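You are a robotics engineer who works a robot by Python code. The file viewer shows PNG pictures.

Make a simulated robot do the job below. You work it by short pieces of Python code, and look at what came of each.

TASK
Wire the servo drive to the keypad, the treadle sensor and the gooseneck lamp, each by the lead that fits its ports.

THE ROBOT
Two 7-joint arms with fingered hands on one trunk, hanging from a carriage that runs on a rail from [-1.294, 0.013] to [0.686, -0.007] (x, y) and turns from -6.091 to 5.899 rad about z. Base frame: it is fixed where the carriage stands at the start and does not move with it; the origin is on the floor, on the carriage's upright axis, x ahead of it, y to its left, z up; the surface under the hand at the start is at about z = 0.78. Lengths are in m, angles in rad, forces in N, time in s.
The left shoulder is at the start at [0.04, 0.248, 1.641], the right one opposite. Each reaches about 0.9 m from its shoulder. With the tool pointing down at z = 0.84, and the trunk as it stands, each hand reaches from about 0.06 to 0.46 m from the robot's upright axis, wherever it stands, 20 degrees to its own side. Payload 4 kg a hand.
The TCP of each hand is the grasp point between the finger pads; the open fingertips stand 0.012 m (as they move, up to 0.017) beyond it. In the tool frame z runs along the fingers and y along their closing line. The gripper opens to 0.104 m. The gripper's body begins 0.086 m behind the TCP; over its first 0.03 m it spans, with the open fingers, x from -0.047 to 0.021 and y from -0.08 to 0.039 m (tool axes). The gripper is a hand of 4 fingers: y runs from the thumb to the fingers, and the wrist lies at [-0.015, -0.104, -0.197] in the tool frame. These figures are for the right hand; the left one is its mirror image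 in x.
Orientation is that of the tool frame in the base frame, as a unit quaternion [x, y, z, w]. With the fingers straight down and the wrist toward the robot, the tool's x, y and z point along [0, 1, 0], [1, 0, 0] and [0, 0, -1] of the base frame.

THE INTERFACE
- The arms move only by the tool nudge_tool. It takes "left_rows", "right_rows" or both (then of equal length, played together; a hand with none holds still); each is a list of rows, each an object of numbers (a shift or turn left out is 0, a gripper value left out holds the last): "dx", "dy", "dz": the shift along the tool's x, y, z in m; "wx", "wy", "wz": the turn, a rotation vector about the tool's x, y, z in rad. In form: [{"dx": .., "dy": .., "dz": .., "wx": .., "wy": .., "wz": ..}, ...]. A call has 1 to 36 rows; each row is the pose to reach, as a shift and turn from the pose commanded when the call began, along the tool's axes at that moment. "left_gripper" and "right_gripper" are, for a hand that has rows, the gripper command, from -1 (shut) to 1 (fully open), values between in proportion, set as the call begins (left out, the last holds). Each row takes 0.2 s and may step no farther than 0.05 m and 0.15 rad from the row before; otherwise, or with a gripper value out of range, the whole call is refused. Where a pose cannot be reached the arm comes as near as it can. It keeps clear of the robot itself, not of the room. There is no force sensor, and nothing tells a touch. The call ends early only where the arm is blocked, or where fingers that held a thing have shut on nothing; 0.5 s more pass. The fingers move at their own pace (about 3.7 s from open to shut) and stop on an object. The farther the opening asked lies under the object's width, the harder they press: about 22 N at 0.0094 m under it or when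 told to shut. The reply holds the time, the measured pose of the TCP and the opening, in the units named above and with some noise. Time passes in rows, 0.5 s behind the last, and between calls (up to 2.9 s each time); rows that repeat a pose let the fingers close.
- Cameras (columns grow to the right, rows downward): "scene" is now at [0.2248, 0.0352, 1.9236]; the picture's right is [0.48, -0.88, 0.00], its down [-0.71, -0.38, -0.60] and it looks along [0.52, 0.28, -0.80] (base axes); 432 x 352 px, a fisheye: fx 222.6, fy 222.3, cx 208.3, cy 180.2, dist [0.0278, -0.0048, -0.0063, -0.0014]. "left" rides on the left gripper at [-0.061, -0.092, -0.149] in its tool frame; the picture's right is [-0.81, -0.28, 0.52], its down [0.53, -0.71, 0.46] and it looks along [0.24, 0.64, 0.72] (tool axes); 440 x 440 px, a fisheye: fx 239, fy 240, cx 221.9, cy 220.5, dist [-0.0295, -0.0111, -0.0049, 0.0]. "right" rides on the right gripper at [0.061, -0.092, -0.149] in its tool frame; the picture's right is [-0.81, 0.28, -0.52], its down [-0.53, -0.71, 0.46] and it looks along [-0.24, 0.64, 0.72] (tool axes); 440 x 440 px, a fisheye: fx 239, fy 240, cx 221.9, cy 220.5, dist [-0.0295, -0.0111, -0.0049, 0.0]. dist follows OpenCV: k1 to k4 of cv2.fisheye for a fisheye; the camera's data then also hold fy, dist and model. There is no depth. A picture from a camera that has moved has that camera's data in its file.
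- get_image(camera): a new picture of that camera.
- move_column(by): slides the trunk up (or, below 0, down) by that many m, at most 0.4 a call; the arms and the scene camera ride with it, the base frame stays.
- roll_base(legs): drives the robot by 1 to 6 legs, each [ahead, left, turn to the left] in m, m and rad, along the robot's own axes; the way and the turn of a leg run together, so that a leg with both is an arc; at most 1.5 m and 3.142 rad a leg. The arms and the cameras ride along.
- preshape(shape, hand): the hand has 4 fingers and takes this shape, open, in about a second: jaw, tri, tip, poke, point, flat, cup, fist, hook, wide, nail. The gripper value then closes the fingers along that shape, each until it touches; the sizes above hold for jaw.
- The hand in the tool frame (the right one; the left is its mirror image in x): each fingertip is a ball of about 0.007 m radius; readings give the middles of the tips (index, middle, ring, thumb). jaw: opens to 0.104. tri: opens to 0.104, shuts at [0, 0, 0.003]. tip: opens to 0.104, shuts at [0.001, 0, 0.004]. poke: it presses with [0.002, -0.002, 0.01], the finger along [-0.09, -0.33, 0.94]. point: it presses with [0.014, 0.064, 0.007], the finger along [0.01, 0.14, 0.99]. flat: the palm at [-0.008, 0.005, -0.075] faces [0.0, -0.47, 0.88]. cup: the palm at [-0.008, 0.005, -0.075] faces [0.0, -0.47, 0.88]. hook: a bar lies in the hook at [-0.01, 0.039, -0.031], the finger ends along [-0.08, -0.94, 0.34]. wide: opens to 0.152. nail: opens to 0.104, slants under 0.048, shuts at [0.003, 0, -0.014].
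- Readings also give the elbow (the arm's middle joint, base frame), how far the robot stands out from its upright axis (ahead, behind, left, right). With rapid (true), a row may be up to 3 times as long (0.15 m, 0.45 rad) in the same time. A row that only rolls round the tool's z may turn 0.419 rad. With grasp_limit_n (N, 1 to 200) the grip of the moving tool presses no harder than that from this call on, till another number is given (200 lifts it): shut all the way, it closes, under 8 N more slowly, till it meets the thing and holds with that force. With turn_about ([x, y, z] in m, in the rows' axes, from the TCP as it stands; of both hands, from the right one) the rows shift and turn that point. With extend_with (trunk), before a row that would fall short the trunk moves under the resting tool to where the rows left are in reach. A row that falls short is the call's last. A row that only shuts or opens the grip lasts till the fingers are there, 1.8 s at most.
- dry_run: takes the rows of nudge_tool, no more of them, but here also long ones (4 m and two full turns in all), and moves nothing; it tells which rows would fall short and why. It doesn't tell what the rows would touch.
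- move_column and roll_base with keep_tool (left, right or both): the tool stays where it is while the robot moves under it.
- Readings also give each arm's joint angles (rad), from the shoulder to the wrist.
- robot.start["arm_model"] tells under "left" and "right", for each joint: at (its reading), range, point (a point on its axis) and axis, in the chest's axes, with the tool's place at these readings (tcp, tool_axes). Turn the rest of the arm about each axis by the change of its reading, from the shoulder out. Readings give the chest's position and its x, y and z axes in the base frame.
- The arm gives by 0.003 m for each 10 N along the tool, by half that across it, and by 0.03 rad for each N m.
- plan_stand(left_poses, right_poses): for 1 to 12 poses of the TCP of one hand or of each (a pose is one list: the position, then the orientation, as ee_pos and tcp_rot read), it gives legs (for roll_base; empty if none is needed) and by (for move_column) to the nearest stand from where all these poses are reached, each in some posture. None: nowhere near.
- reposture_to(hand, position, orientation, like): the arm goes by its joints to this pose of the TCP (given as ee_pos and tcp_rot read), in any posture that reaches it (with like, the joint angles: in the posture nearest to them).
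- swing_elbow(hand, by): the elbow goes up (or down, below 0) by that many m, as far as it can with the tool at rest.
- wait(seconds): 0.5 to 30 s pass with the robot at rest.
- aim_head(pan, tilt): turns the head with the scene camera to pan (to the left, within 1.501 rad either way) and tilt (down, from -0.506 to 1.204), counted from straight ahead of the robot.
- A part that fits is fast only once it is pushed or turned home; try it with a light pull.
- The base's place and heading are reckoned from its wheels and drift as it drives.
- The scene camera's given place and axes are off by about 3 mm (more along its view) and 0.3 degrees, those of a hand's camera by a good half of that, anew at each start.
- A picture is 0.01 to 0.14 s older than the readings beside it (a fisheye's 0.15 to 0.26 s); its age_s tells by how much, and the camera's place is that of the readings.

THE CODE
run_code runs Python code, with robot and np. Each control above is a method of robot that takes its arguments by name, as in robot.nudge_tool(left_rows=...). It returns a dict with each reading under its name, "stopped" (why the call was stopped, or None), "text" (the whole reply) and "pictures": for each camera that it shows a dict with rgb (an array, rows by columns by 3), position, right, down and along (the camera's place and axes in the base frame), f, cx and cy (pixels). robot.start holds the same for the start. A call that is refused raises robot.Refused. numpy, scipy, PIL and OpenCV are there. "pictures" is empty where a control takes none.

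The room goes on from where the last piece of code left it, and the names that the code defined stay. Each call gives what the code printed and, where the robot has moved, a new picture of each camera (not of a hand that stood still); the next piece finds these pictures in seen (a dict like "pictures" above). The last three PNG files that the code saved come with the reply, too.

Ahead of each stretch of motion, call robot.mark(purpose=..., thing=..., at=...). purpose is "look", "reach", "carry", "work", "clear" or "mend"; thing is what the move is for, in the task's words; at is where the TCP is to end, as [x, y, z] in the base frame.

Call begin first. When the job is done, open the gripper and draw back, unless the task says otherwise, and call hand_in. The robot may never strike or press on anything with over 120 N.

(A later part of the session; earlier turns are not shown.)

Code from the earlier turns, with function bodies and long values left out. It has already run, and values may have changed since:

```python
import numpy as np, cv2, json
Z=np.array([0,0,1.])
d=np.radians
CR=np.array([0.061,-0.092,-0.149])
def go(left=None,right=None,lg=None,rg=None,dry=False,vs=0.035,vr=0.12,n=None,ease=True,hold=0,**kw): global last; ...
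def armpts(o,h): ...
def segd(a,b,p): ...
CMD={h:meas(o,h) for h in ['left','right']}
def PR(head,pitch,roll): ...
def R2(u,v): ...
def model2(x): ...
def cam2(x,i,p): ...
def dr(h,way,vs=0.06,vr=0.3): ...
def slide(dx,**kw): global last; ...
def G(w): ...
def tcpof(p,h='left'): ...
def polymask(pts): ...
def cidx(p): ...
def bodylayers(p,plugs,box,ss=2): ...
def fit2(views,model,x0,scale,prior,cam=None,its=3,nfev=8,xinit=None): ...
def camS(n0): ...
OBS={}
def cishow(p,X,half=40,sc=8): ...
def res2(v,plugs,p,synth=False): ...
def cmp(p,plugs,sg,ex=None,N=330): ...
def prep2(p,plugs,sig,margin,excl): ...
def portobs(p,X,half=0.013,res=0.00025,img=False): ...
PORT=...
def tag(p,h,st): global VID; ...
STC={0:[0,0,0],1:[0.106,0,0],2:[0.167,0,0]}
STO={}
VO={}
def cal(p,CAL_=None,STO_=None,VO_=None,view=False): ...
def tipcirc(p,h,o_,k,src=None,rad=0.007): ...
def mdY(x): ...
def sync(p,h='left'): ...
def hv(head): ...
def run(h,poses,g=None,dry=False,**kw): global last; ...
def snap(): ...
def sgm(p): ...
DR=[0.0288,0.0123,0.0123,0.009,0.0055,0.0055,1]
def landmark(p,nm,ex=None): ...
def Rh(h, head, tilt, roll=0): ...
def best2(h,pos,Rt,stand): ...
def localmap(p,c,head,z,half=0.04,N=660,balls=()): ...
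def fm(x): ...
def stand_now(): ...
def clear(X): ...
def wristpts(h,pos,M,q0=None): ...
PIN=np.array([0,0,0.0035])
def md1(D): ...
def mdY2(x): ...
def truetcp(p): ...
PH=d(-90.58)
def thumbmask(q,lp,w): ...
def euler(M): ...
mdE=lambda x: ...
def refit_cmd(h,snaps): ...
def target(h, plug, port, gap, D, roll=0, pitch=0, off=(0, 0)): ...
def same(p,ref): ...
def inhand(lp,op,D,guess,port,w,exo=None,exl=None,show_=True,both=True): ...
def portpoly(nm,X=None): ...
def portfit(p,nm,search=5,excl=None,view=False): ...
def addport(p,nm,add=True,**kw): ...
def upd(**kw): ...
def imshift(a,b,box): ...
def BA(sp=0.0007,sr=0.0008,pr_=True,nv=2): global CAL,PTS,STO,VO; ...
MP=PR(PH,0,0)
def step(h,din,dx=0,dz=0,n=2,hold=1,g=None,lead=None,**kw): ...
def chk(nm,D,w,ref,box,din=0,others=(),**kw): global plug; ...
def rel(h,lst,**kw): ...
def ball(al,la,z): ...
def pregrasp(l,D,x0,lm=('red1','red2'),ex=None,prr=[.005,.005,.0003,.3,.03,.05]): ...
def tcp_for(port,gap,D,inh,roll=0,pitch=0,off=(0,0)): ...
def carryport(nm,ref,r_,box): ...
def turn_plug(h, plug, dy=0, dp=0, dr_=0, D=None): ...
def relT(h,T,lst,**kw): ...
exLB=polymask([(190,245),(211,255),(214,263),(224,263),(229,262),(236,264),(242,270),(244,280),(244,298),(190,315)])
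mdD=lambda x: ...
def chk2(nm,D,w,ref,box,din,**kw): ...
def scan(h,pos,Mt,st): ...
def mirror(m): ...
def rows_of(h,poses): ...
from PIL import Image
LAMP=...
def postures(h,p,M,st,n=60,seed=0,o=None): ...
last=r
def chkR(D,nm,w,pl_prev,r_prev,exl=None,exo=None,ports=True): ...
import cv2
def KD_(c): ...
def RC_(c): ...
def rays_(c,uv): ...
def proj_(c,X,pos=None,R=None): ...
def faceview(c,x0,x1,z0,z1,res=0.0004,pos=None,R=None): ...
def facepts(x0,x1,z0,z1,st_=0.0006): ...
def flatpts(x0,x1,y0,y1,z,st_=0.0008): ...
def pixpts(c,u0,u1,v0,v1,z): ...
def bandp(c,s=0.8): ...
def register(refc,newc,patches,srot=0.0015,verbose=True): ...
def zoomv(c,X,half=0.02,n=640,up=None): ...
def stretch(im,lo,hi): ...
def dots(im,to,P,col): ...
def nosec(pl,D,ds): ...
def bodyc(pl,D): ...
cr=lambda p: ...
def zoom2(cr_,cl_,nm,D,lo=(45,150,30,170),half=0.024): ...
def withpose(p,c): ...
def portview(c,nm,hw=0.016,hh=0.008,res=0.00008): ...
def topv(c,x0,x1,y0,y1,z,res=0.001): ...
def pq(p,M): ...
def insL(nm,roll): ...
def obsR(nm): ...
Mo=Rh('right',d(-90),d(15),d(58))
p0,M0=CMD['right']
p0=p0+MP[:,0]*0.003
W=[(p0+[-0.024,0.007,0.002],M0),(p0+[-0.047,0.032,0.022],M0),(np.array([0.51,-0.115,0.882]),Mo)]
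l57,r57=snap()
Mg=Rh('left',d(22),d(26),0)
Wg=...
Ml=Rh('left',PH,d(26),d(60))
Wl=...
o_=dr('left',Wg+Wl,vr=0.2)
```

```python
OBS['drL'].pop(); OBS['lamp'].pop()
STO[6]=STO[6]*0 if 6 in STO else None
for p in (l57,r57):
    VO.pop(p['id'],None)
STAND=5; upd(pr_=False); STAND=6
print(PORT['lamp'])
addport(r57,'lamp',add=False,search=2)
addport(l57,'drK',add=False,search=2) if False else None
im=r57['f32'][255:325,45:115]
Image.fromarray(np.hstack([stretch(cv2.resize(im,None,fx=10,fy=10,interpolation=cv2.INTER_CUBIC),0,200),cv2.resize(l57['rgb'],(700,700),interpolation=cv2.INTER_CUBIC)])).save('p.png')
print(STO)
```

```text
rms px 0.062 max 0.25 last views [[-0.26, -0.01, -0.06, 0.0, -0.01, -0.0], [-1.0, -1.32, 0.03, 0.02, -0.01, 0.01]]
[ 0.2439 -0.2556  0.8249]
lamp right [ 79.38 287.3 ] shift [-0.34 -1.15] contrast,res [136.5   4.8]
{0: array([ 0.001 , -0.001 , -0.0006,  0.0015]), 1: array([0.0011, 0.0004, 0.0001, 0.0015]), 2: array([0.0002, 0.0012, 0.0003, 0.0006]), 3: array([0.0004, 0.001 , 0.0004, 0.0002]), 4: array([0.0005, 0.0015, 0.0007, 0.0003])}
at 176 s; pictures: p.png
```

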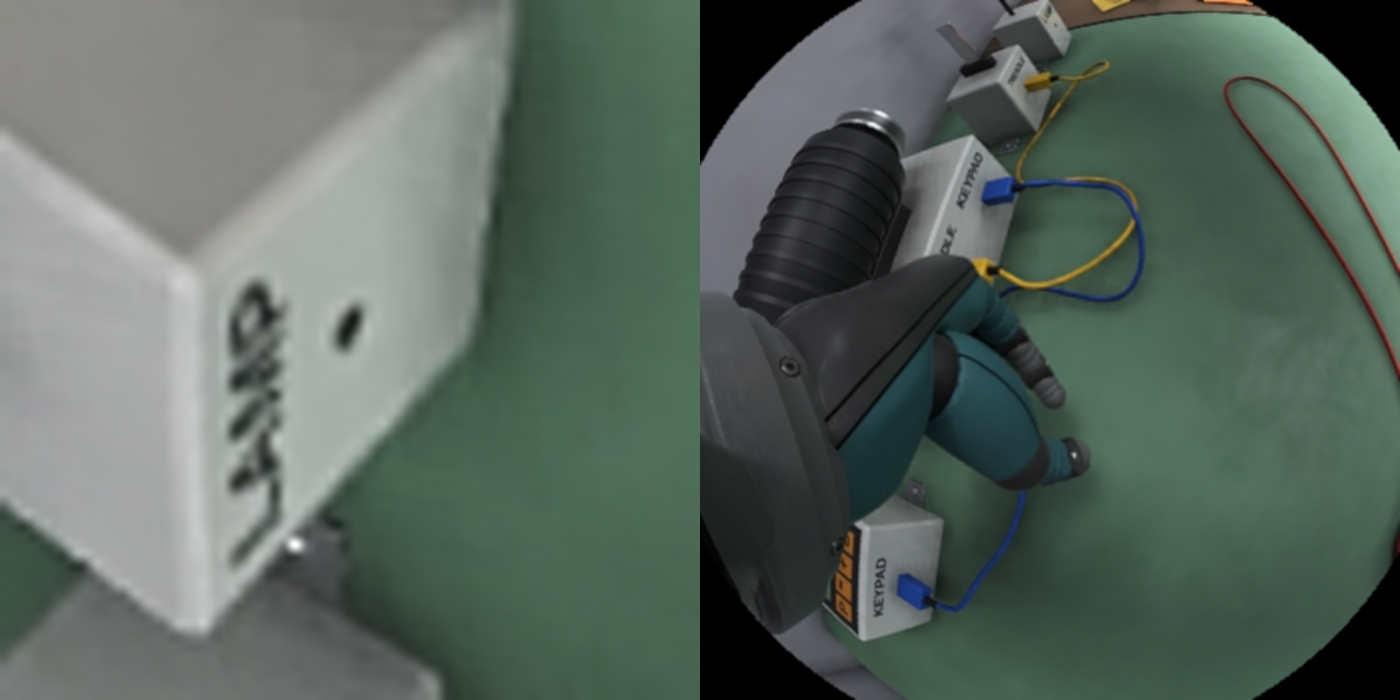

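```python
addport(r57,'lamp',search=2); upd(pr_=False)
print(PORT['lamp'],{k:PTS[k] for k in('red1','red2')})
a_,lf=hv(d(22))
pg=PTS['red2']-Mg@PIN
Wg=[(np.array([0.765,-0.03,0.875]),Rh('left',d(70),d(15),d(5))),(pg+[0,0,0.024],Mg)]
r=go(left=Wg,lg=G(0.024),vs=0.03,vr=0.12,hold=2)
l58,r58=snap()
cl=cal(l58)
im=np.ascontiguousarray(cv2.resize(l58['rgb'],None,fx=3,fy=3,interpolation=cv2.INTER_CUBIC))
for k in('red1','red2'):
    u=proj_(cl,PTS[k])[0]*3+1; cv2.circle(im,(int(u[0]),int(u[1])),3,(0,255,255),-1)
Image.fromarray(im[500:1100,400:1100]).resize((1400,1200)).save('p.png')
```

```text
lamp right [ 79.38 287.3 ] shift [-0.34 -1.15] contrast,res [136.5   4.8]
rms px 0.062 max 0.24 last views [[-0.98, -1.25, 0.02, 0.02, -0.01, 0.01], [0.04, 0.08, 0.0, -0.0, 0.0, -0.0]]
[ 0.2428 -0.2564  0.8245] {'red1': array([0.779 , 0.1285, 0.7867]), 'red2': array([0.7936, 0.0916, 0.7867])}
t 179.7 stopped None chest [0.2688, -0.0022, 1.4711] base [0.2689, -0.0025, -0.989]
left [0.7942 0.0923 0.8136] err [ 2.   1.3 -0.3] mm [-0.27 -0.2  -0.17] deg; open 0.0234 q [0.314, 0.932, -1.33, 1.382, 0.822, -1.47, -2.477] elbow [0.741, 0.1728, 1.2669]
   tips [[0.0001, 0.0189, 0.0048], [0.0076, -0.0042, -0.0475], [0.0251, -0.0068, -0.0563], [0.0006, -0.0203, 0.003]]
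["left joints allow a turn about the tool's z of: [1.571, -3.665]"]
snap 54 tcp [0.7932 0.0912 0.8119] -cmd [ 1.03  0.17 -1.95] [-0.26  0.02 -0.16]
at 180 s; pictures: scene, left, p.png
```

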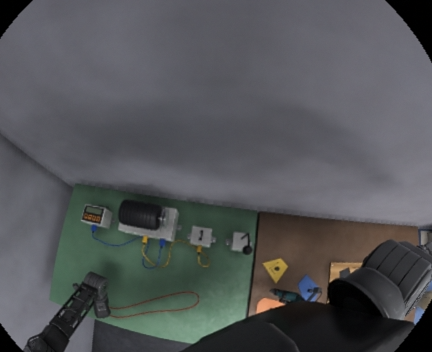

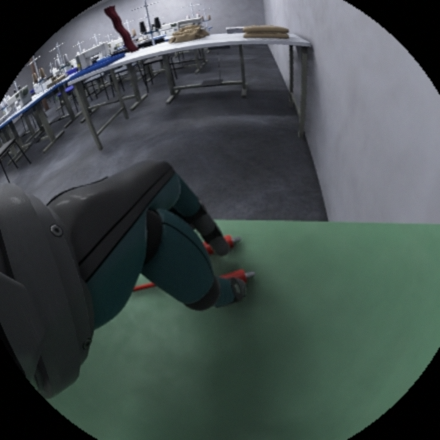

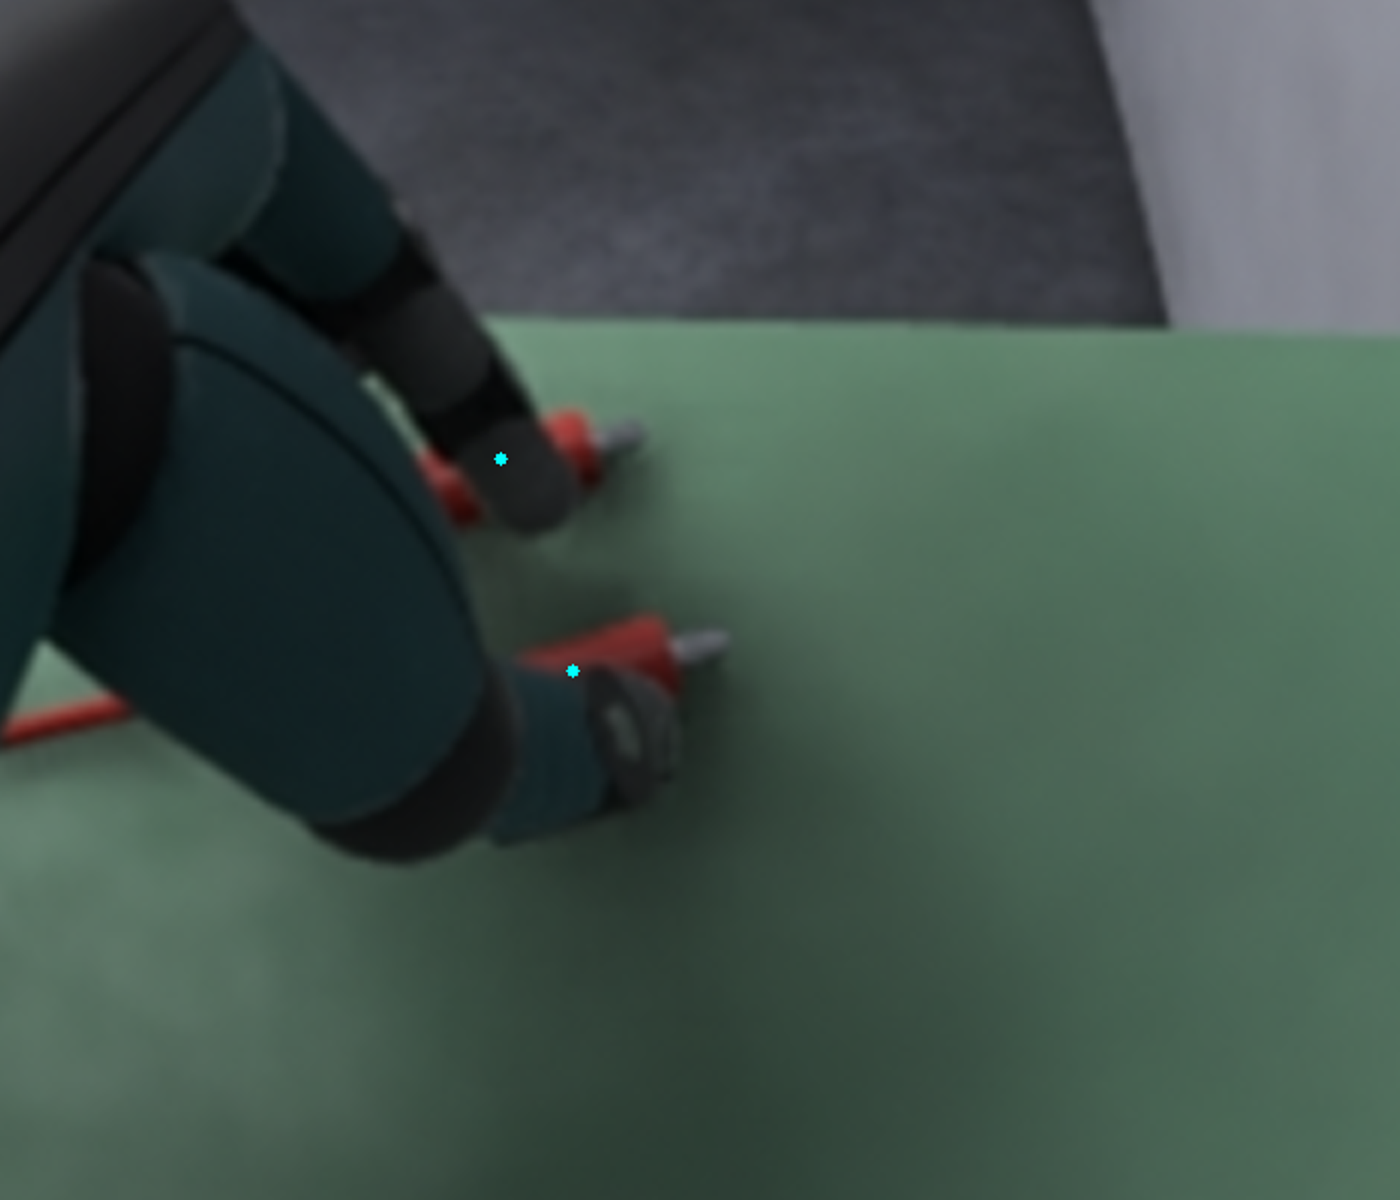

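```python
def hitz(c,uv,z):
    D_=rays_(c,uv); return c['position']+D_*((z-c['position'][2])/D_[:,2])[:,None]
px=lambda u,v: ((400+u/2-1)/3,(500+v/2-1)/3)
for k,pts,hd in(('red2',[(730,636),(672,652)],22),('red1',[(645,432),(592,447)],21)):
    a_,lf=hv(d(hd))
    for u,v in pts:
        X_=hitz(cl,px(u,v),0.7867)[0]-PTS[k]; print(k,round(X_@a_*1000,1),round(X_@lf*1000,1))
def cylpts(c0,ax,D):
    e1=np.cross(ax,Z); e1/=np.linalg.norm(e1); e2=np.cross(ax,e1); th=np.linspace(0,2*np.pi,16,endpoint=False)
    ring=lambda s,r_: [c0+ax*s+r_*(np.cos(t)*e1+np.sin(t)*e2) for t in th]
    return ring(-D[0]/2,D[1]/2)+ring(D[0]/2,D[1]/2),ring(D[0]/2,D[4]/2)+ring(D[0]/2+D[3],D[4]/2)
out=[]
for k,hd in(('red2',22),('red1',21)):
    im,to=zoomv(cl,PTS[k],0.03,n=700); im=stretch(im,10,150); b,n_=cylpts(PTS[k],hv(d(hd))[0],DR); dots(im,to,b,(255,255,0)); dots(im,to,n_,(0,255,255)); out.append(im)
Image.fromarray(np.hstack(out)).save('z.png')
Tt=truetcp(l58); print('true tcp - cmd',(Tt[0]-CMD['left'][0])*1000)
tips=np.array(last['left_fingertips']); print([ (Tt[0]+Tt[1]@tips[i]-PTS['red2'])@np.stack([*hv(d(22)),Z],1)*1000 for i in (0,3)])
```

```text
red2 23.2 -2.5
red2 14.5 -1.9
red1 23.1 -2.9
red1 14.3 -2.8
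true tcp - cmd [ 1.0309  0.1744 -1.9466]
[array([ 1.5456, 18.6517, 20.7596]), array([  0.1987, -20.5385,  22.3211])]
at 180 s; pictures: z.png
```

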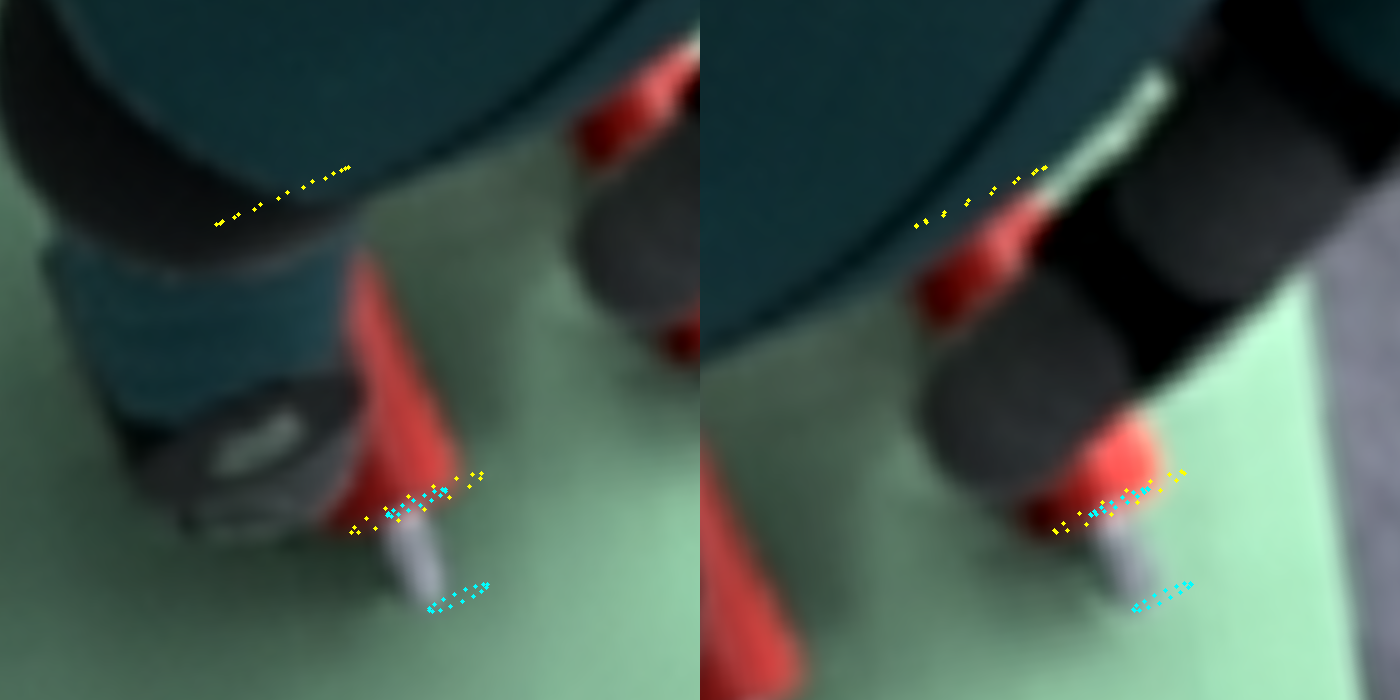

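```python
a_,lf=hv(d(22))
p1=CMD['left'][0]-lf*0.0005-a_*0.0003; p1[2]=0.7922
r=go(left=[(p1,Mg)],vs=0.007,hold=1)
l59,r59=snap()
cl=cal(l59)
out=[]
for k,hd in(('red2',22),('red1',21)):
    im,to=zoomv(cl,PTS[k],0.035,n=700); im=stretch(im,5,130); b,n_=cylpts(PTS[k],hv(d(hd))[0],DR); dots(im,to,b,(255,255,0)); dots(im,to,n_,(0,255,255)); out.append(im)
Image.fromarray(np.hstack(out)).save('z.png')
crl=lambda p: cv2.resize(p['f32'][215:315,180:280],None,fx=7,fy=7,interpolation=cv2.INTER_CUBIC)
Image.fromarray(np.hstack([stretch(crl(l58),5,130),stretch(crl(l59),5,130)])).save('y.png')
print(last['chest axes'])
```

```text
t 181.0 stopped None chest [0.2688, -0.0021, 1.4712] base [0.2689, -0.0025, -0.989]
left [0.794  0.089  0.7929] err [ 1.9 -1.4  0.7] mm [-0.43 -0.09 -0.1 ] deg; open 0.0239 q [0.314, 0.867, -1.335, 1.278, 0.812, -1.433, -2.501] elbow [0.7301, 0.1595, 1.2497]
   tips [[0.0001, 0.0189, 0.0048], [0.0076, -0.0042, -0.0475], [0.0251, -0.0068, -0.0563], [-0.0012, -0.0205, 0.0024]]
["left joints allow a turn about the tool's z of: [1.571, -3.665]"]
snap 55 tcp [0.7929 0.0898 0.793 ] -cmd [ 0.82 -0.58  0.78] [-0.27 -0.09 -0.14]
[[0.5496, -0.8354, 0.0001], [0.8354, 0.5496, 0.0], [-0.0001, 0.0, 1.0]]
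at 181 s; pictures: scene, left, z.png, y.png
```

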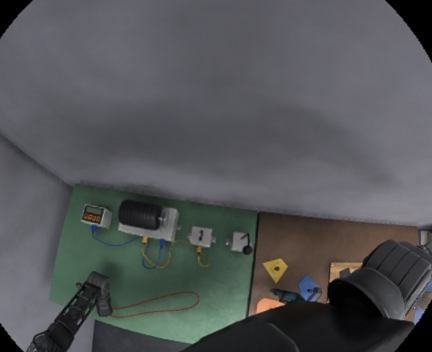

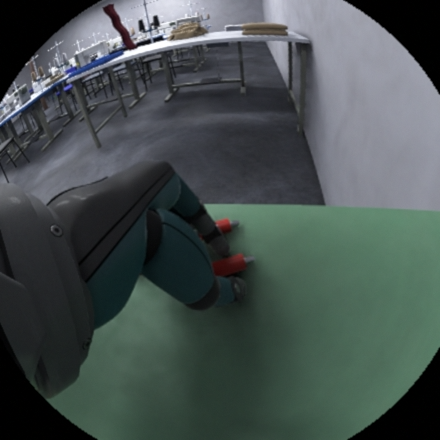

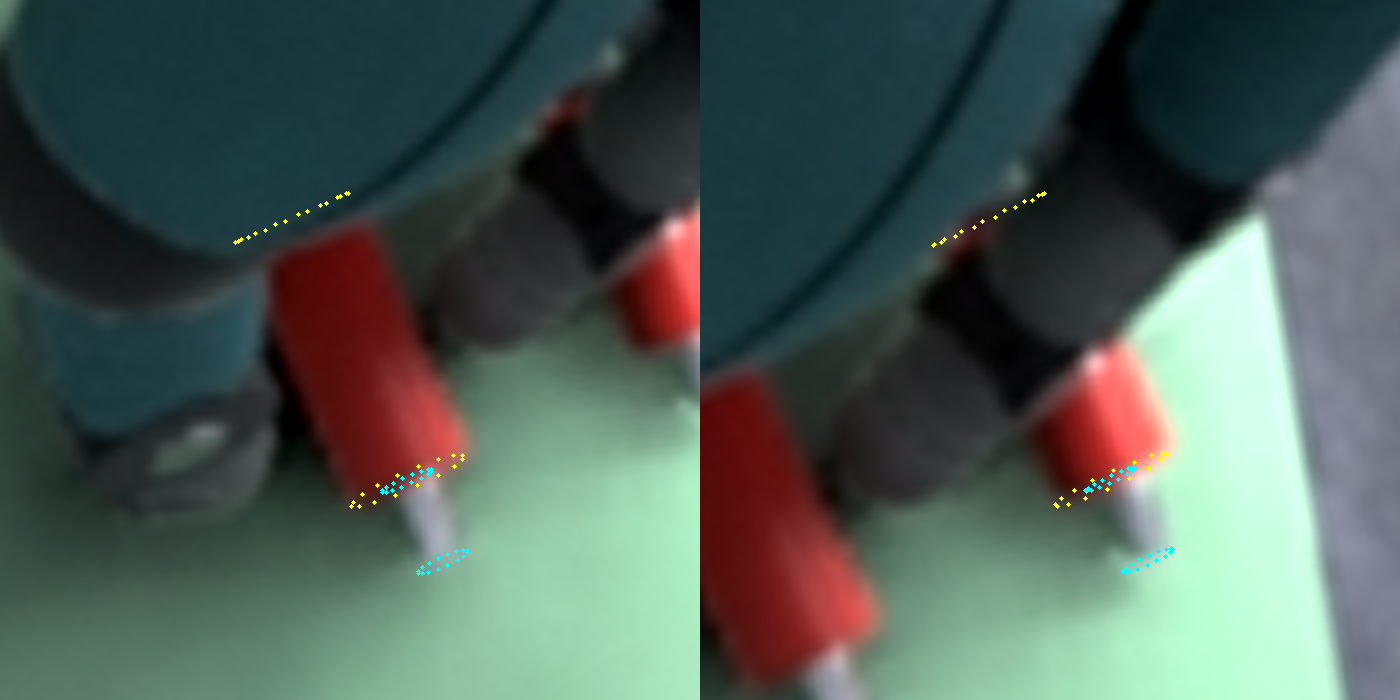

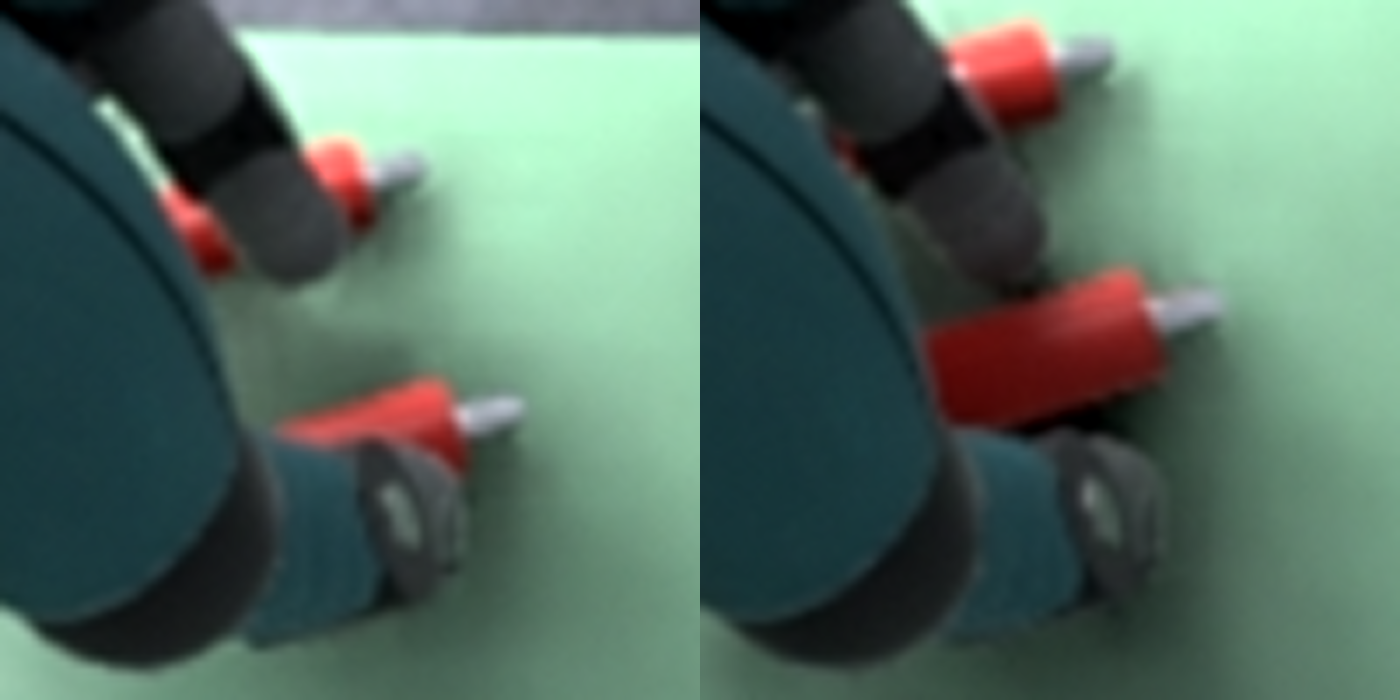

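```python
p1=CMD['left'][0]+[0,0,-0.0007]
r=run('left',[(p1,Mg)]*5,g=-1)
l60,r60=snap()
print(r['left_opening'],r['left_fingertips'])
if 0.005<r['left_opening']<0.014:
    robot.mark(purpose='carry',thing='lamp lead plug to the gooseneck lamp',at=[0.245,-0.24,0.826])
    r=go(left=[(p1+[-0.002,-0.001,0.016],Mg),(p1+[-0.012,-0.008,0.036],Mg)],vs=0.009,hold=0)
    l61,r61=snap()
    Image.fromarray(np.hstack([stretch(crl(l60),5,130),stretch(crl(l61),5,130)])).save('y.png')
```

```text
t 183.4 stopped None chest [0.269, -0.0023, 1.4711] base [0.2689, -0.0025, -0.989]
left [0.7942 0.0886 0.7915] err [ 2.1 -1.8  0. ] mm [ 0.06 -0.14 -0.09] deg; open 0.0064 q [0.316, 0.862, -1.335, 1.269, 0.812, -1.436, -2.501] elbow [0.7329, 0.159, 1.2513]
   tips [[-0.0025, 0.0079, 0.0039], [0.0077, -0.0035, -0.0581], [0.0255, -0.0055, -0.0653], [-0.0019, -0.0127, 0.0026]]
snap 56 tcp [0.795  0.09   0.7916] -cmd [ 2.9  -0.37  0.06] [-0.05 -0.25 -0.09]
0.0064 [[-0.0025, 0.0079, 0.0039], [0.0077, -0.0035, -0.0581], [0.0255, -0.0055, -0.0653], [-0.0019, -0.0127, 0.0026]]
t 185.1 stopped None chest [0.2688, -0.0021, 1.4711] base [0.2689, -0.0025, -0.989]
left [0.7808 0.0828 0.8268] err [ 0.7  0.4 -0.7] mm [ 0.04 -0.03 -0.09] deg; open 0.0057 q [0.319, 0.942, -1.323, 1.449, 0.824, -1.52, -2.44] elbow [0.7432, 0.1756, 1.267]
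   tips [[-0.0012, 0.0086, 0.0037], [0.0076, -0.002, -0.0595], [0.0244, -0.0033, -0.0661], [-0.0008, -0.0117, 0.0032]]
["left joints allow a turn about the tool's z of: [1.571, -3.665]"]
snap 57 tcp [0.7821 0.0832 0.826 ] -cmd [ 2.01  0.79 -1.54] [-0.1  -0.05 -0.15]
at 185 s; pictures: scene, left, y.png
```

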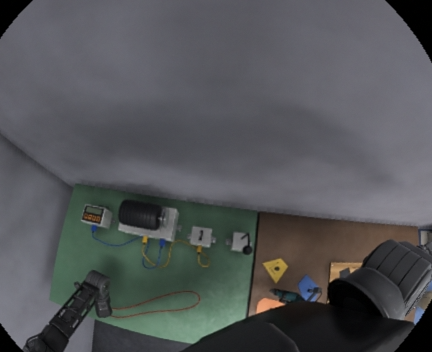

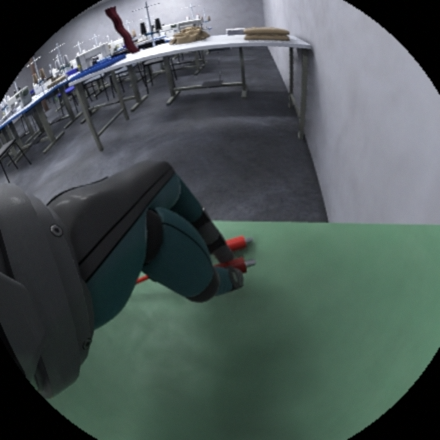

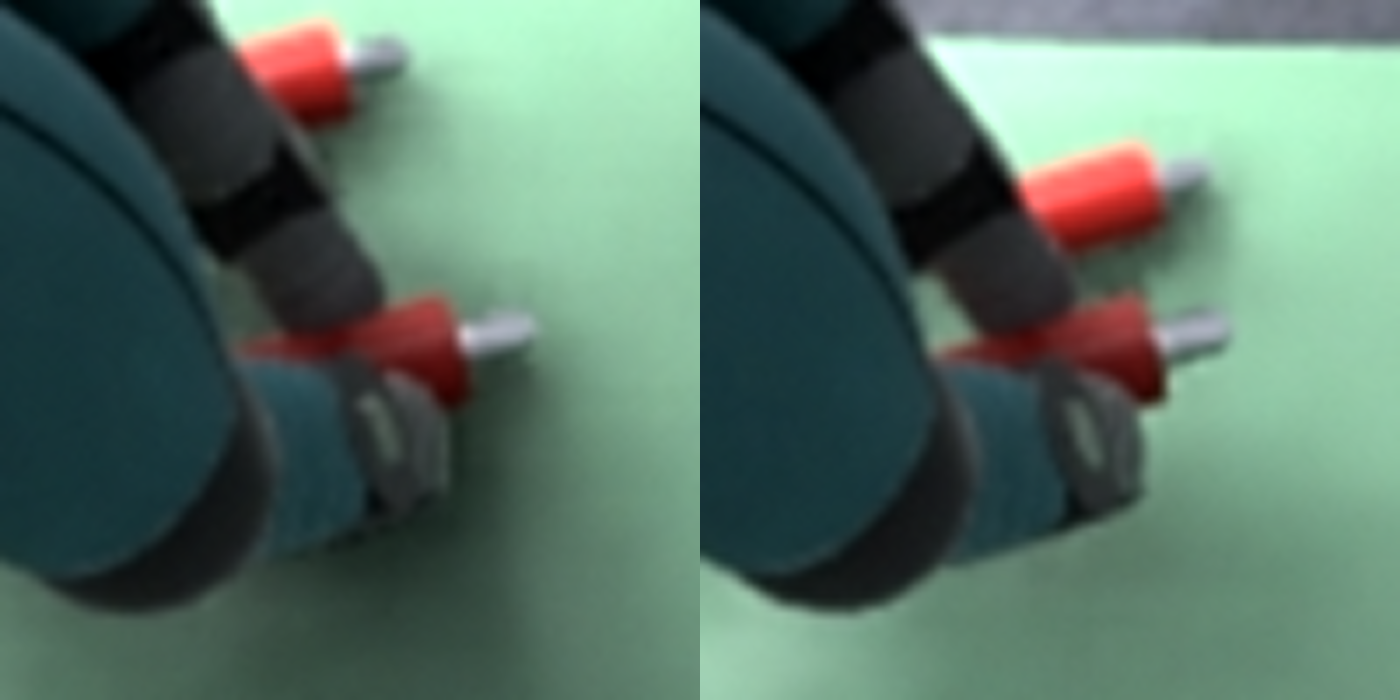

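```python
Ml=Rh('left',PH,d(26),d(60))
INHr=(np.array([0.0015,-0.0015,0.008]),Rh('left',0,d(26),0).T)
nose_t=INHr[0]+INHr[1][:,0]*0.0234
pe=PORT['lamp']-MP[:,0]*0.022+[0,0,0.004]-Ml@nose_t
print(pe)
Wl=[(np.array([0.66,-0.01,0.865]),Rh('left',d(-35),d(26),d(15))),(np.array([0.42,-0.075,0.87]),Rh('left',d(-80),d(26),d(45))),(np.array([0.27,-0.13,0.858]),Ml),(pe,Ml)]
Wr=[(np.array([0.14,-0.13,0.85]),Mo)]
o_=go(left=Wl,right=Wr,vs=0.028,vr=0.11,hold=2,dry=True)
if 'every row is in reach' in o_:
    r=go(left=Wl,right=Wr,vs=0.028,vr=0.11,hold=2)
    l62,r62=snap()
    addport(r62,'lamp',add=False,search=2); addport(l62,'lamp',add=False,search=3)
    Image.fromarray(np.hstack([stretch(crl(l61),5,130),stretch(crl(l62),5,130)])).save('y.png')
```

```text
[ 0.2508 -0.2089  0.8312]
32 rows: every row is in reach
left fingertips at the last pose, as now bent (base frame): [[0.254, -0.212, 0.821], [0.295, -0.177, 0.857], [0.293, -0.158, 0.858], [0.244, -0.212, 0.84]]
right fingertips at the last pose, as now bent (base frame): [[0.133, -0.131, 0.833], [0.105, -0.11, 0.877], [0.103, -0.091, 0.882], [0.152, -0.131, 0.865]]
t 192.1 stopped None chest [0.2689, -0.002, 1.4714] base [0.2689, -0.0025, -0.989]
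left [ 0.2522 -0.2088  0.8327] err [1.4 0.1 1.5] mm [ 0.02 -0.06 -0.  ] deg; open 0.0056 q [0.639, 0.209, -2.124, 1.534, 0.08, -0.688, -2.766] elbow [0.6324, -0.0282, 1.205]
   tips [[-0.0012, 0.0086, 0.0037], [0.0076, -0.002, -0.0595], [0.0244, -0.0033, -0.0661], [-0.0017, -0.0124, 0.0027]]
right [ 0.1404 -0.1293  0.8499] err [ 0.4  0.7 -0.1] mm [0.09 0.01 0.1 ] deg; open 0.0223 q [-0.695, 0.869, -1.042, 1.878, -0.869, -0.723, -2.11] elbow [-0.1817, -0.1823, 1.2858]
   tips [[-0.0006, 0.0187, 0.0035], [-0.0082, -0.0042, -0.047], [-0.0244, -0.007, -0.0563], [0.0003, -0.0182, 0.003]]
["left joints allow a turn about the tool's z of: [2.793, -0.698]", "right joints allow a turn about the tool's z of: [6.283, -2.618]"]
snap 58 tcp [ 0.2527 -0.2092  0.831 ] -cmd [ 1.88 -0.33 -0.2 ] [ 0.04  0.05 -0.08]
lamp right [ 81.99 282.34] shift [1.14 1.43] contrast,res [109.    4.2]
lamp left [278.47 251.24] shift [-0.93 -1.65] contrast,res [101.   5.]
at 192 s; pictures: scene, right, left, y.png
```

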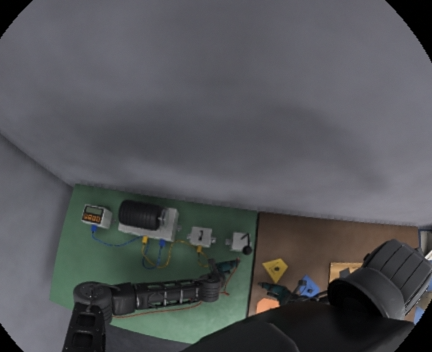

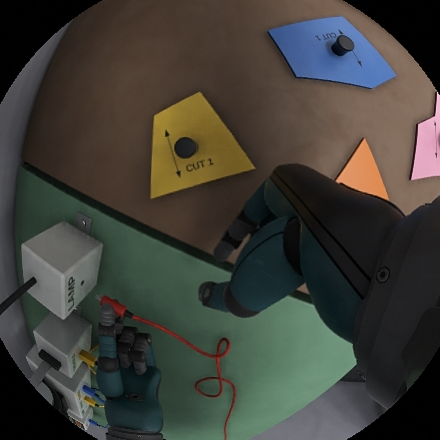

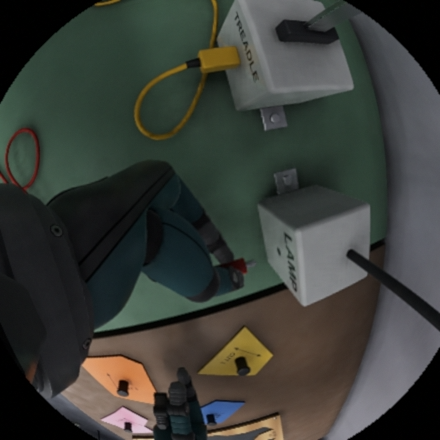

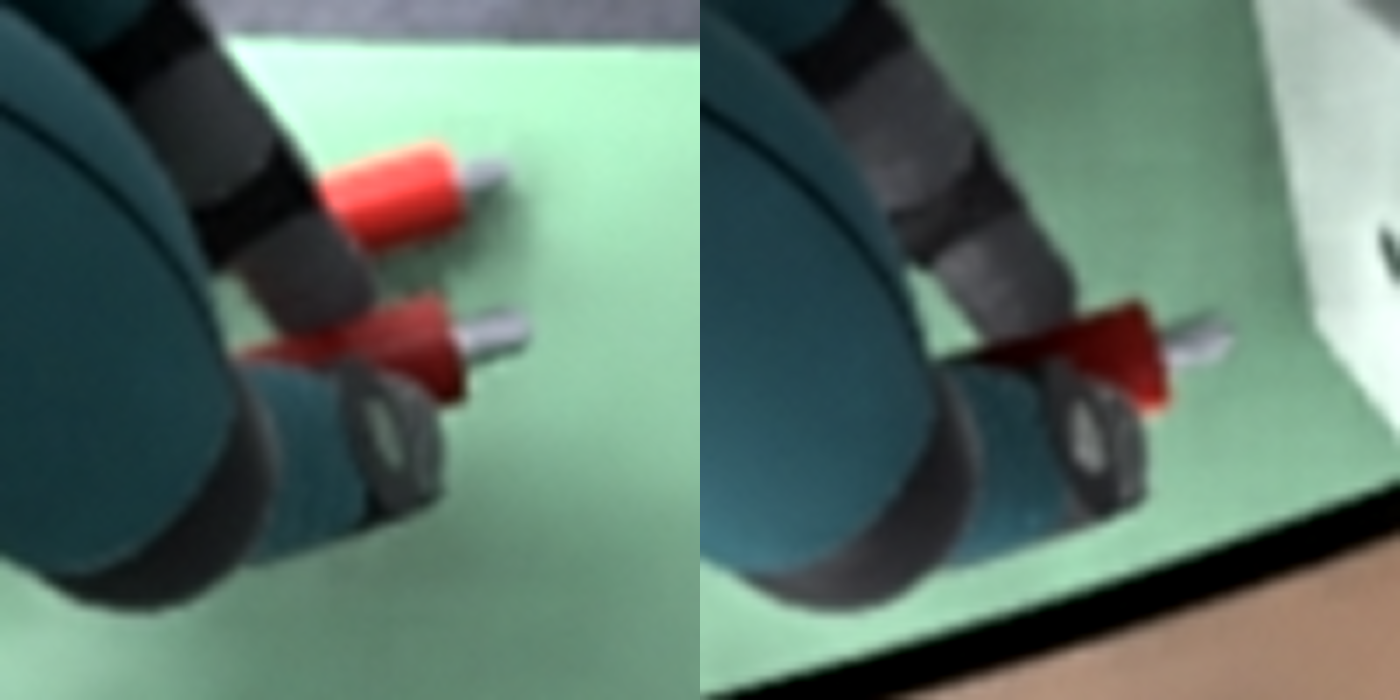

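```python
addport(r62,'lamp',search=2); addport(l62,'lamp',search=3); upd(pr_=False); print(PORT['lamp'])
T1=truetcp(l62)
g0=(T1[0]+T1[1]@INHr[0],PR(PH,0,0))
try:
    plr=inhand(l62,r62,DR,g0,PORT['lamp'],0.0123,exl=exLB)
except Exception as e:
    print('inhand',repr(e)); plr=g0
def zoomR(cams,nm,plug=None,los=((10,170),(10,170)),half=0.03,back=0.025,n=720):
    out=[]
    for c,(a_,b_) in zip(cams,los):
        im,to=zoomv(c,PORT[nm]-MP[:,0]*back,half,n=n); b=stretch(im,a_,b_)
        v=PORT[nm]-c['position']; e=np.cross(MP[:,0],v); e/=np.linalg.norm(e)
        dots(b,to,[PORT[nm]-MP[:,0]*k+e*s*DR[1]/2 for k in np.arange(0,0.06,0.0072) for s in(-1,1)],(255,255,0))
        dots(b,to,[PORT[nm]-MP[:,0]*k for k in np.arange(0,0.06,0.0072)],(0,255,255))
        if plug is not None:
            bb,nn=cylpts(plug[0],plug[1][:,0],DR); dots(b,to,bb,(255,255,255)); dots(b,to,nn[16:],(255,0,255))
        out.append(b); u=to([PORT[nm],PORT[nm]+MP[:,1]*0.001,PORT[nm]+Z*0.001,PORT[nm]+MP[:,0]*0.001]); print('px per mm x,z,in',(u[1:]-u[0]).round(1).tolist())
    Image.fromarray(np.hstack(out)).save('z.png')
zoomR((cal(l62,view=True),cal(r62,view=True)),'lamp',plr,half=0.04,back=0.032)
```

```text
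lamp right [ 81.99 282.34] shift [1.14 1.43] contrast,res [109.    4.2]
lamp left [278.47 251.24] shift [-0.93 -1.65] contrast,res [101.   5.]
rms px 0.061 max 0.25 last views [[0.13, 0.47, -0.09, -0.01, 0.0, 0.0], [-0.64, -0.63, -0.26, 0.01, -0.01, 0.01]]
[ 0.2439 -0.2558  0.8243]
inhand TypeError("float() argument must be a string or a real number, not 'dict'")
px per mm x,z,in [[-1.3, 7.6], [-2.2, -4.5], [-8.5, 0.0]]
px per mm x,z,in [[2.3, 6.0], [-2.2, 6.3], [-8.2, 0.0]]
at 192 s; pictures: z.png
```

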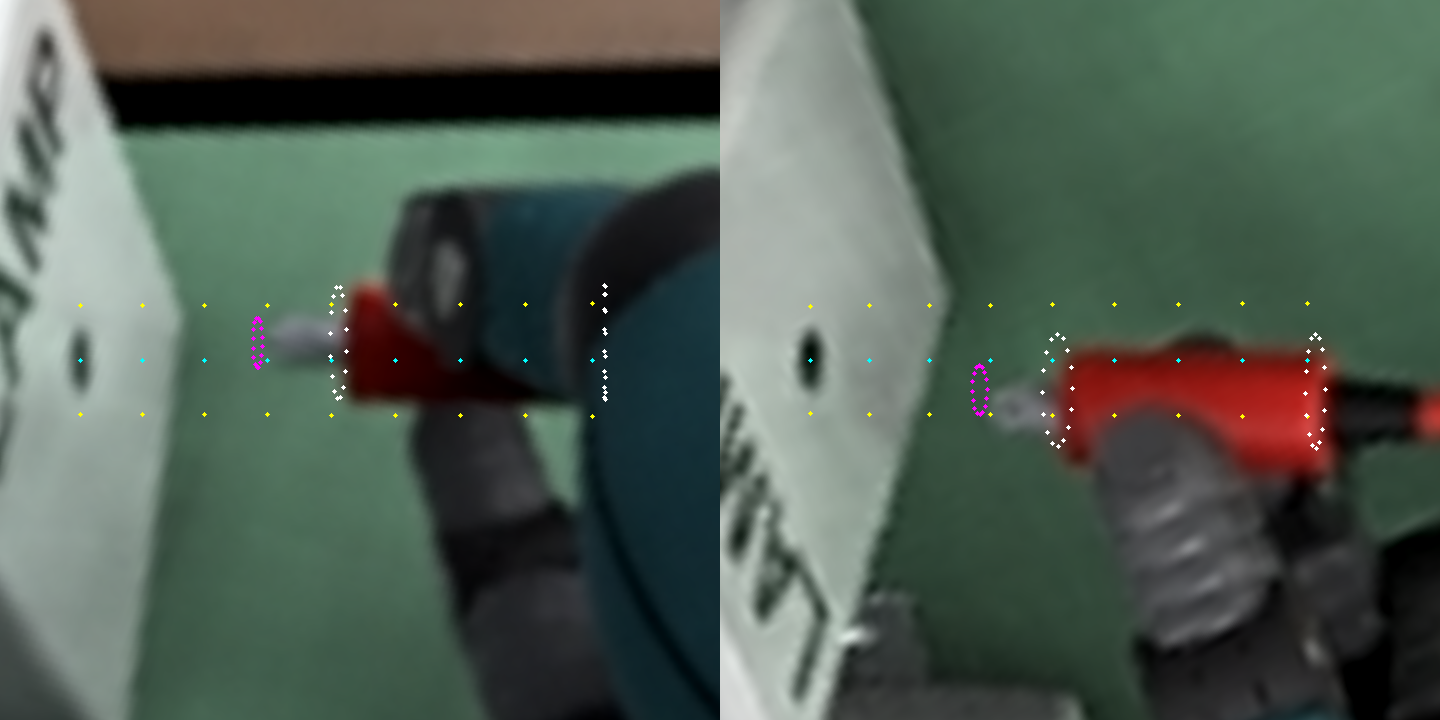

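```python
r=rel('left',[(6,-0.7,-3),(13,-1.3,-5.7),(18,-1.4,-6.2),(20,-1.4,-6.2),(20,-1.4,-6.2),(20,-1.4,-6.2)])
l63,r63=snap()
addport(r63,'lamp',search=2); addport(l63,'lamp',search=3); upd(pr_=False); print(PORT['lamp'])
cl63,cr63=cal(l63,view=True),cal(r63,view=True)
zoomR((cl63,cr63),'lamp',None,half=0.026,back=0.02)
```

```text
t 193.3 stopped None chest [0.2688, -0.0021, 1.4714] base [0.2689, -0.0025, -0.989]
left [ 0.251  -0.2299  0.8246] err [ 1.8 -1.  -0.4] mm [ 0.02 -0.06 -0.  ] deg; open 0.0056 q [0.651, 0.161, -2.122, 1.461, 0.127, -0.649, -2.782] elbow [0.6233, -0.0418, 1.2041]
   tips [[-0.0012, 0.0086, 0.0037], [0.0076, -0.002, -0.0595], [0.0244, -0.0033, -0.0661], [-0.0017, -0.0124, 0.0027]]
   chest [[0.5496, -0.8354, 0.0], [0.8354, 0.5496, 0.0], [0.0, 0.0, 1.0]]
snap 59 tcp [ 0.2515 -0.2293  0.8242] -cmd [ 2.23 -0.41 -0.72] [ 0.17 -0.07 -0.01]
lamp right [ 81.53 282.16] shift [0.22 0.13] contrast,res [69.1  4. ]
lamp left [260.1  261.04] shift [ 1.12 -0.94] contrast,res [62.3  3.6]
rms px 0.061 max 0.24 last views [[-0.6, 0.41, 0.03, -0.01, -0.01, 0.0], [-0.23, -0.12, -0.12, 0.0, -0.01, 0.0]]
[ 0.2441 -0.2561  0.8242]
px per mm x,z,in [[-1.4, 11.7], [-2.3, -7.2], [-13.5, 0.0]]
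px per mm x,z,in [[3.6, 9.3], [-3.4, 9.8], [-12.6, 0.0]]
at 193 s; pictures: scene, left, z.png
```

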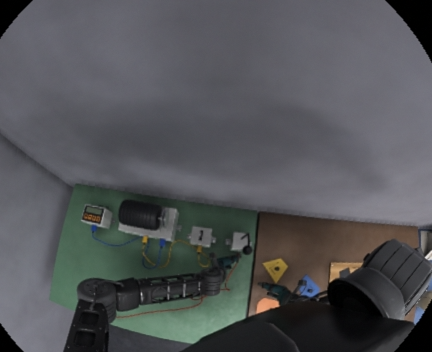

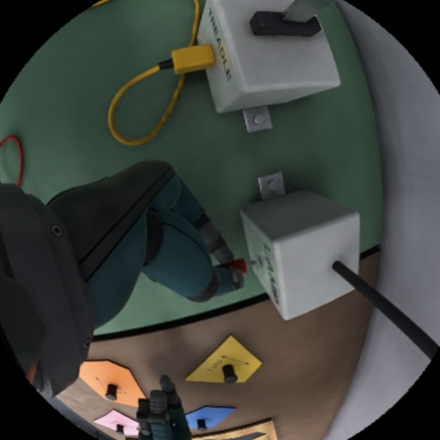

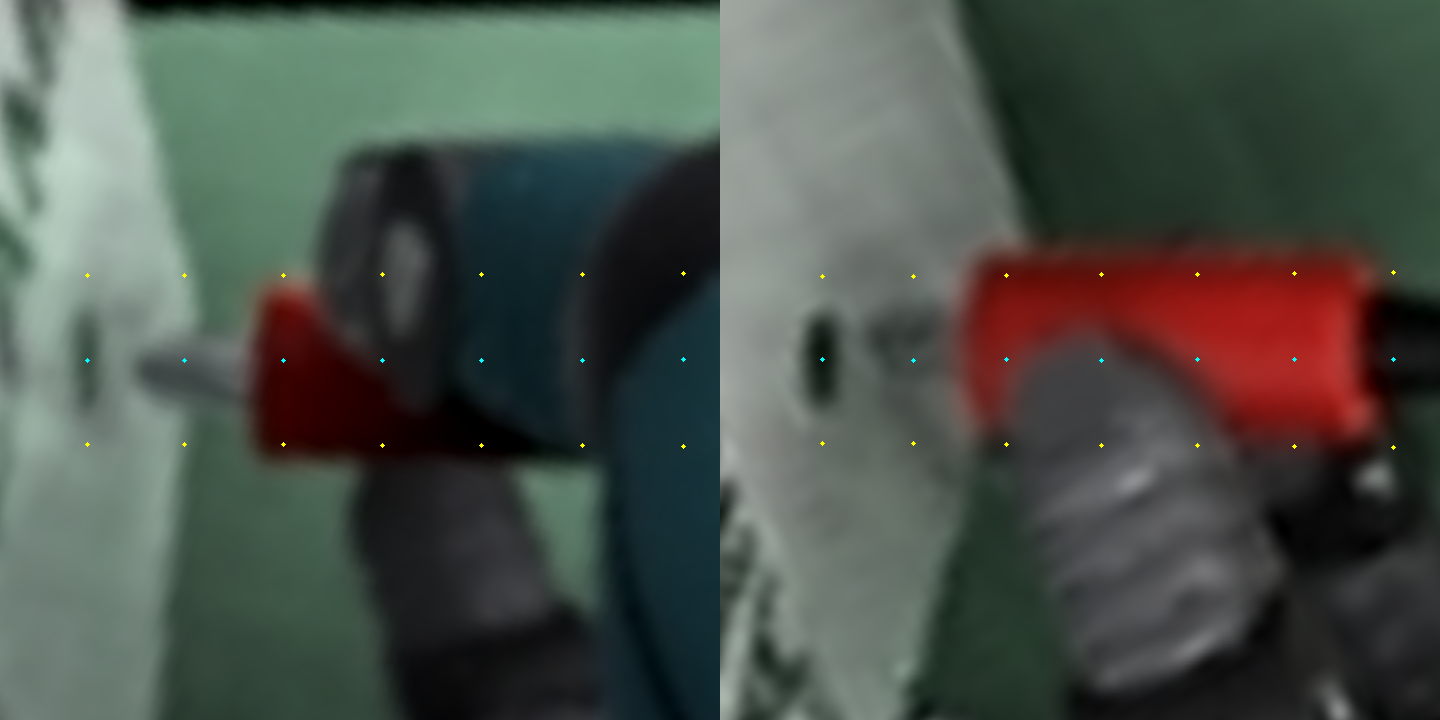

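```python
robot.mark(purpose='work',thing='press the lamp lead plug into the gooseneck lamp',at=[0.249,-0.242,0.827])
r=rel('left',[(0.8,0,1.5),(2.2,0,1.6),(3.8,0,1.6),(5.4,0,1.7),(7,0,1.9),(7,0,1.9)])
l64,r64=snap()
xl=PORT['lamp'][0]
PATL=[facepts(xl-0.028,xl+0.028,0.839,0.858),facepts(xl-0.04,xl-0.026,0.845,0.866),facepts(xl+0.026,xl+0.04,0.845,0.866),facepts(0.372,0.435,0.840,0.857),pixpts(cl63,255,288,170,196,0.783),pixpts(cl63,242,274,110,135,0.783)]
cl64=register(cl63,cal(l64,view=True),PATL)
ncl=RC_(cl63).T@(PORT['lamp']+MP@np.array([-0.0033,0,-0.00174])-cl63['position'])
print('nose if rigid',(MP.T@(cl64['position']+RC_(cl64)@ncl-PORT['lamp'])*1000).round(2))
cr64=register(cr63,cal(r64,view=True),PATL[:2]+[pixpts(cr63,160,225,120,178,0.783)],srot=0.001)
zoomR((cl64,cr64),'lamp',None,half=0.026,back=0.02)
```

```text
t 194.7 stopped None chest [0.2688, -0.0019, 1.4714] base [0.2689, -0.0025, -0.989]
left [ 0.2512 -0.2337  0.8273] err [2.  2.2 0.4] mm [ 0.15 -0.04 -0.08] deg; open 0.0056 q [0.665, 0.155, -2.124, 1.457, 0.148, -0.646, -2.789] elbow [0.6196, -0.0438, 1.2038]
   tips [[-0.0012, 0.0086, 0.0037], [0.0076, -0.002, -0.0595], [0.0244, -0.0033, -0.0661], [-0.0009, -0.0115, 0.0032]]
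   chest [[0.5496, -0.8354, -0.0002], [0.8354, 0.5496, 0.0002], [0.0, -0.0003, 1.0]]
snap 60 tcp [ 0.2519 -0.2354  0.8265] -cmd [ 2.74  0.47 -0.34] [ 0.09 -0.09 -0.06]
reg [ 0.58  1.95 -0.81  0.25  1.01 -0.11] [0.32, 0.15, 0.32, 0.18, 0.23, 0.3]
nose if rigid [ 1.53  1.14 -0.14]
reg [ 0.02 -0.29  0.21  0.17  0.1  -0.52] [0.23, 0.16, 0.1]
px per mm x,z,in [[-1.3, 11.7], [-2.0, -7.2], [-13.6, 0.0]]
px per mm x,z,in [[3.6, 9.3], [-3.4, 9.8], [-12.6, 0.0]]
at 195 s; pictures: scene, left, z.png
```

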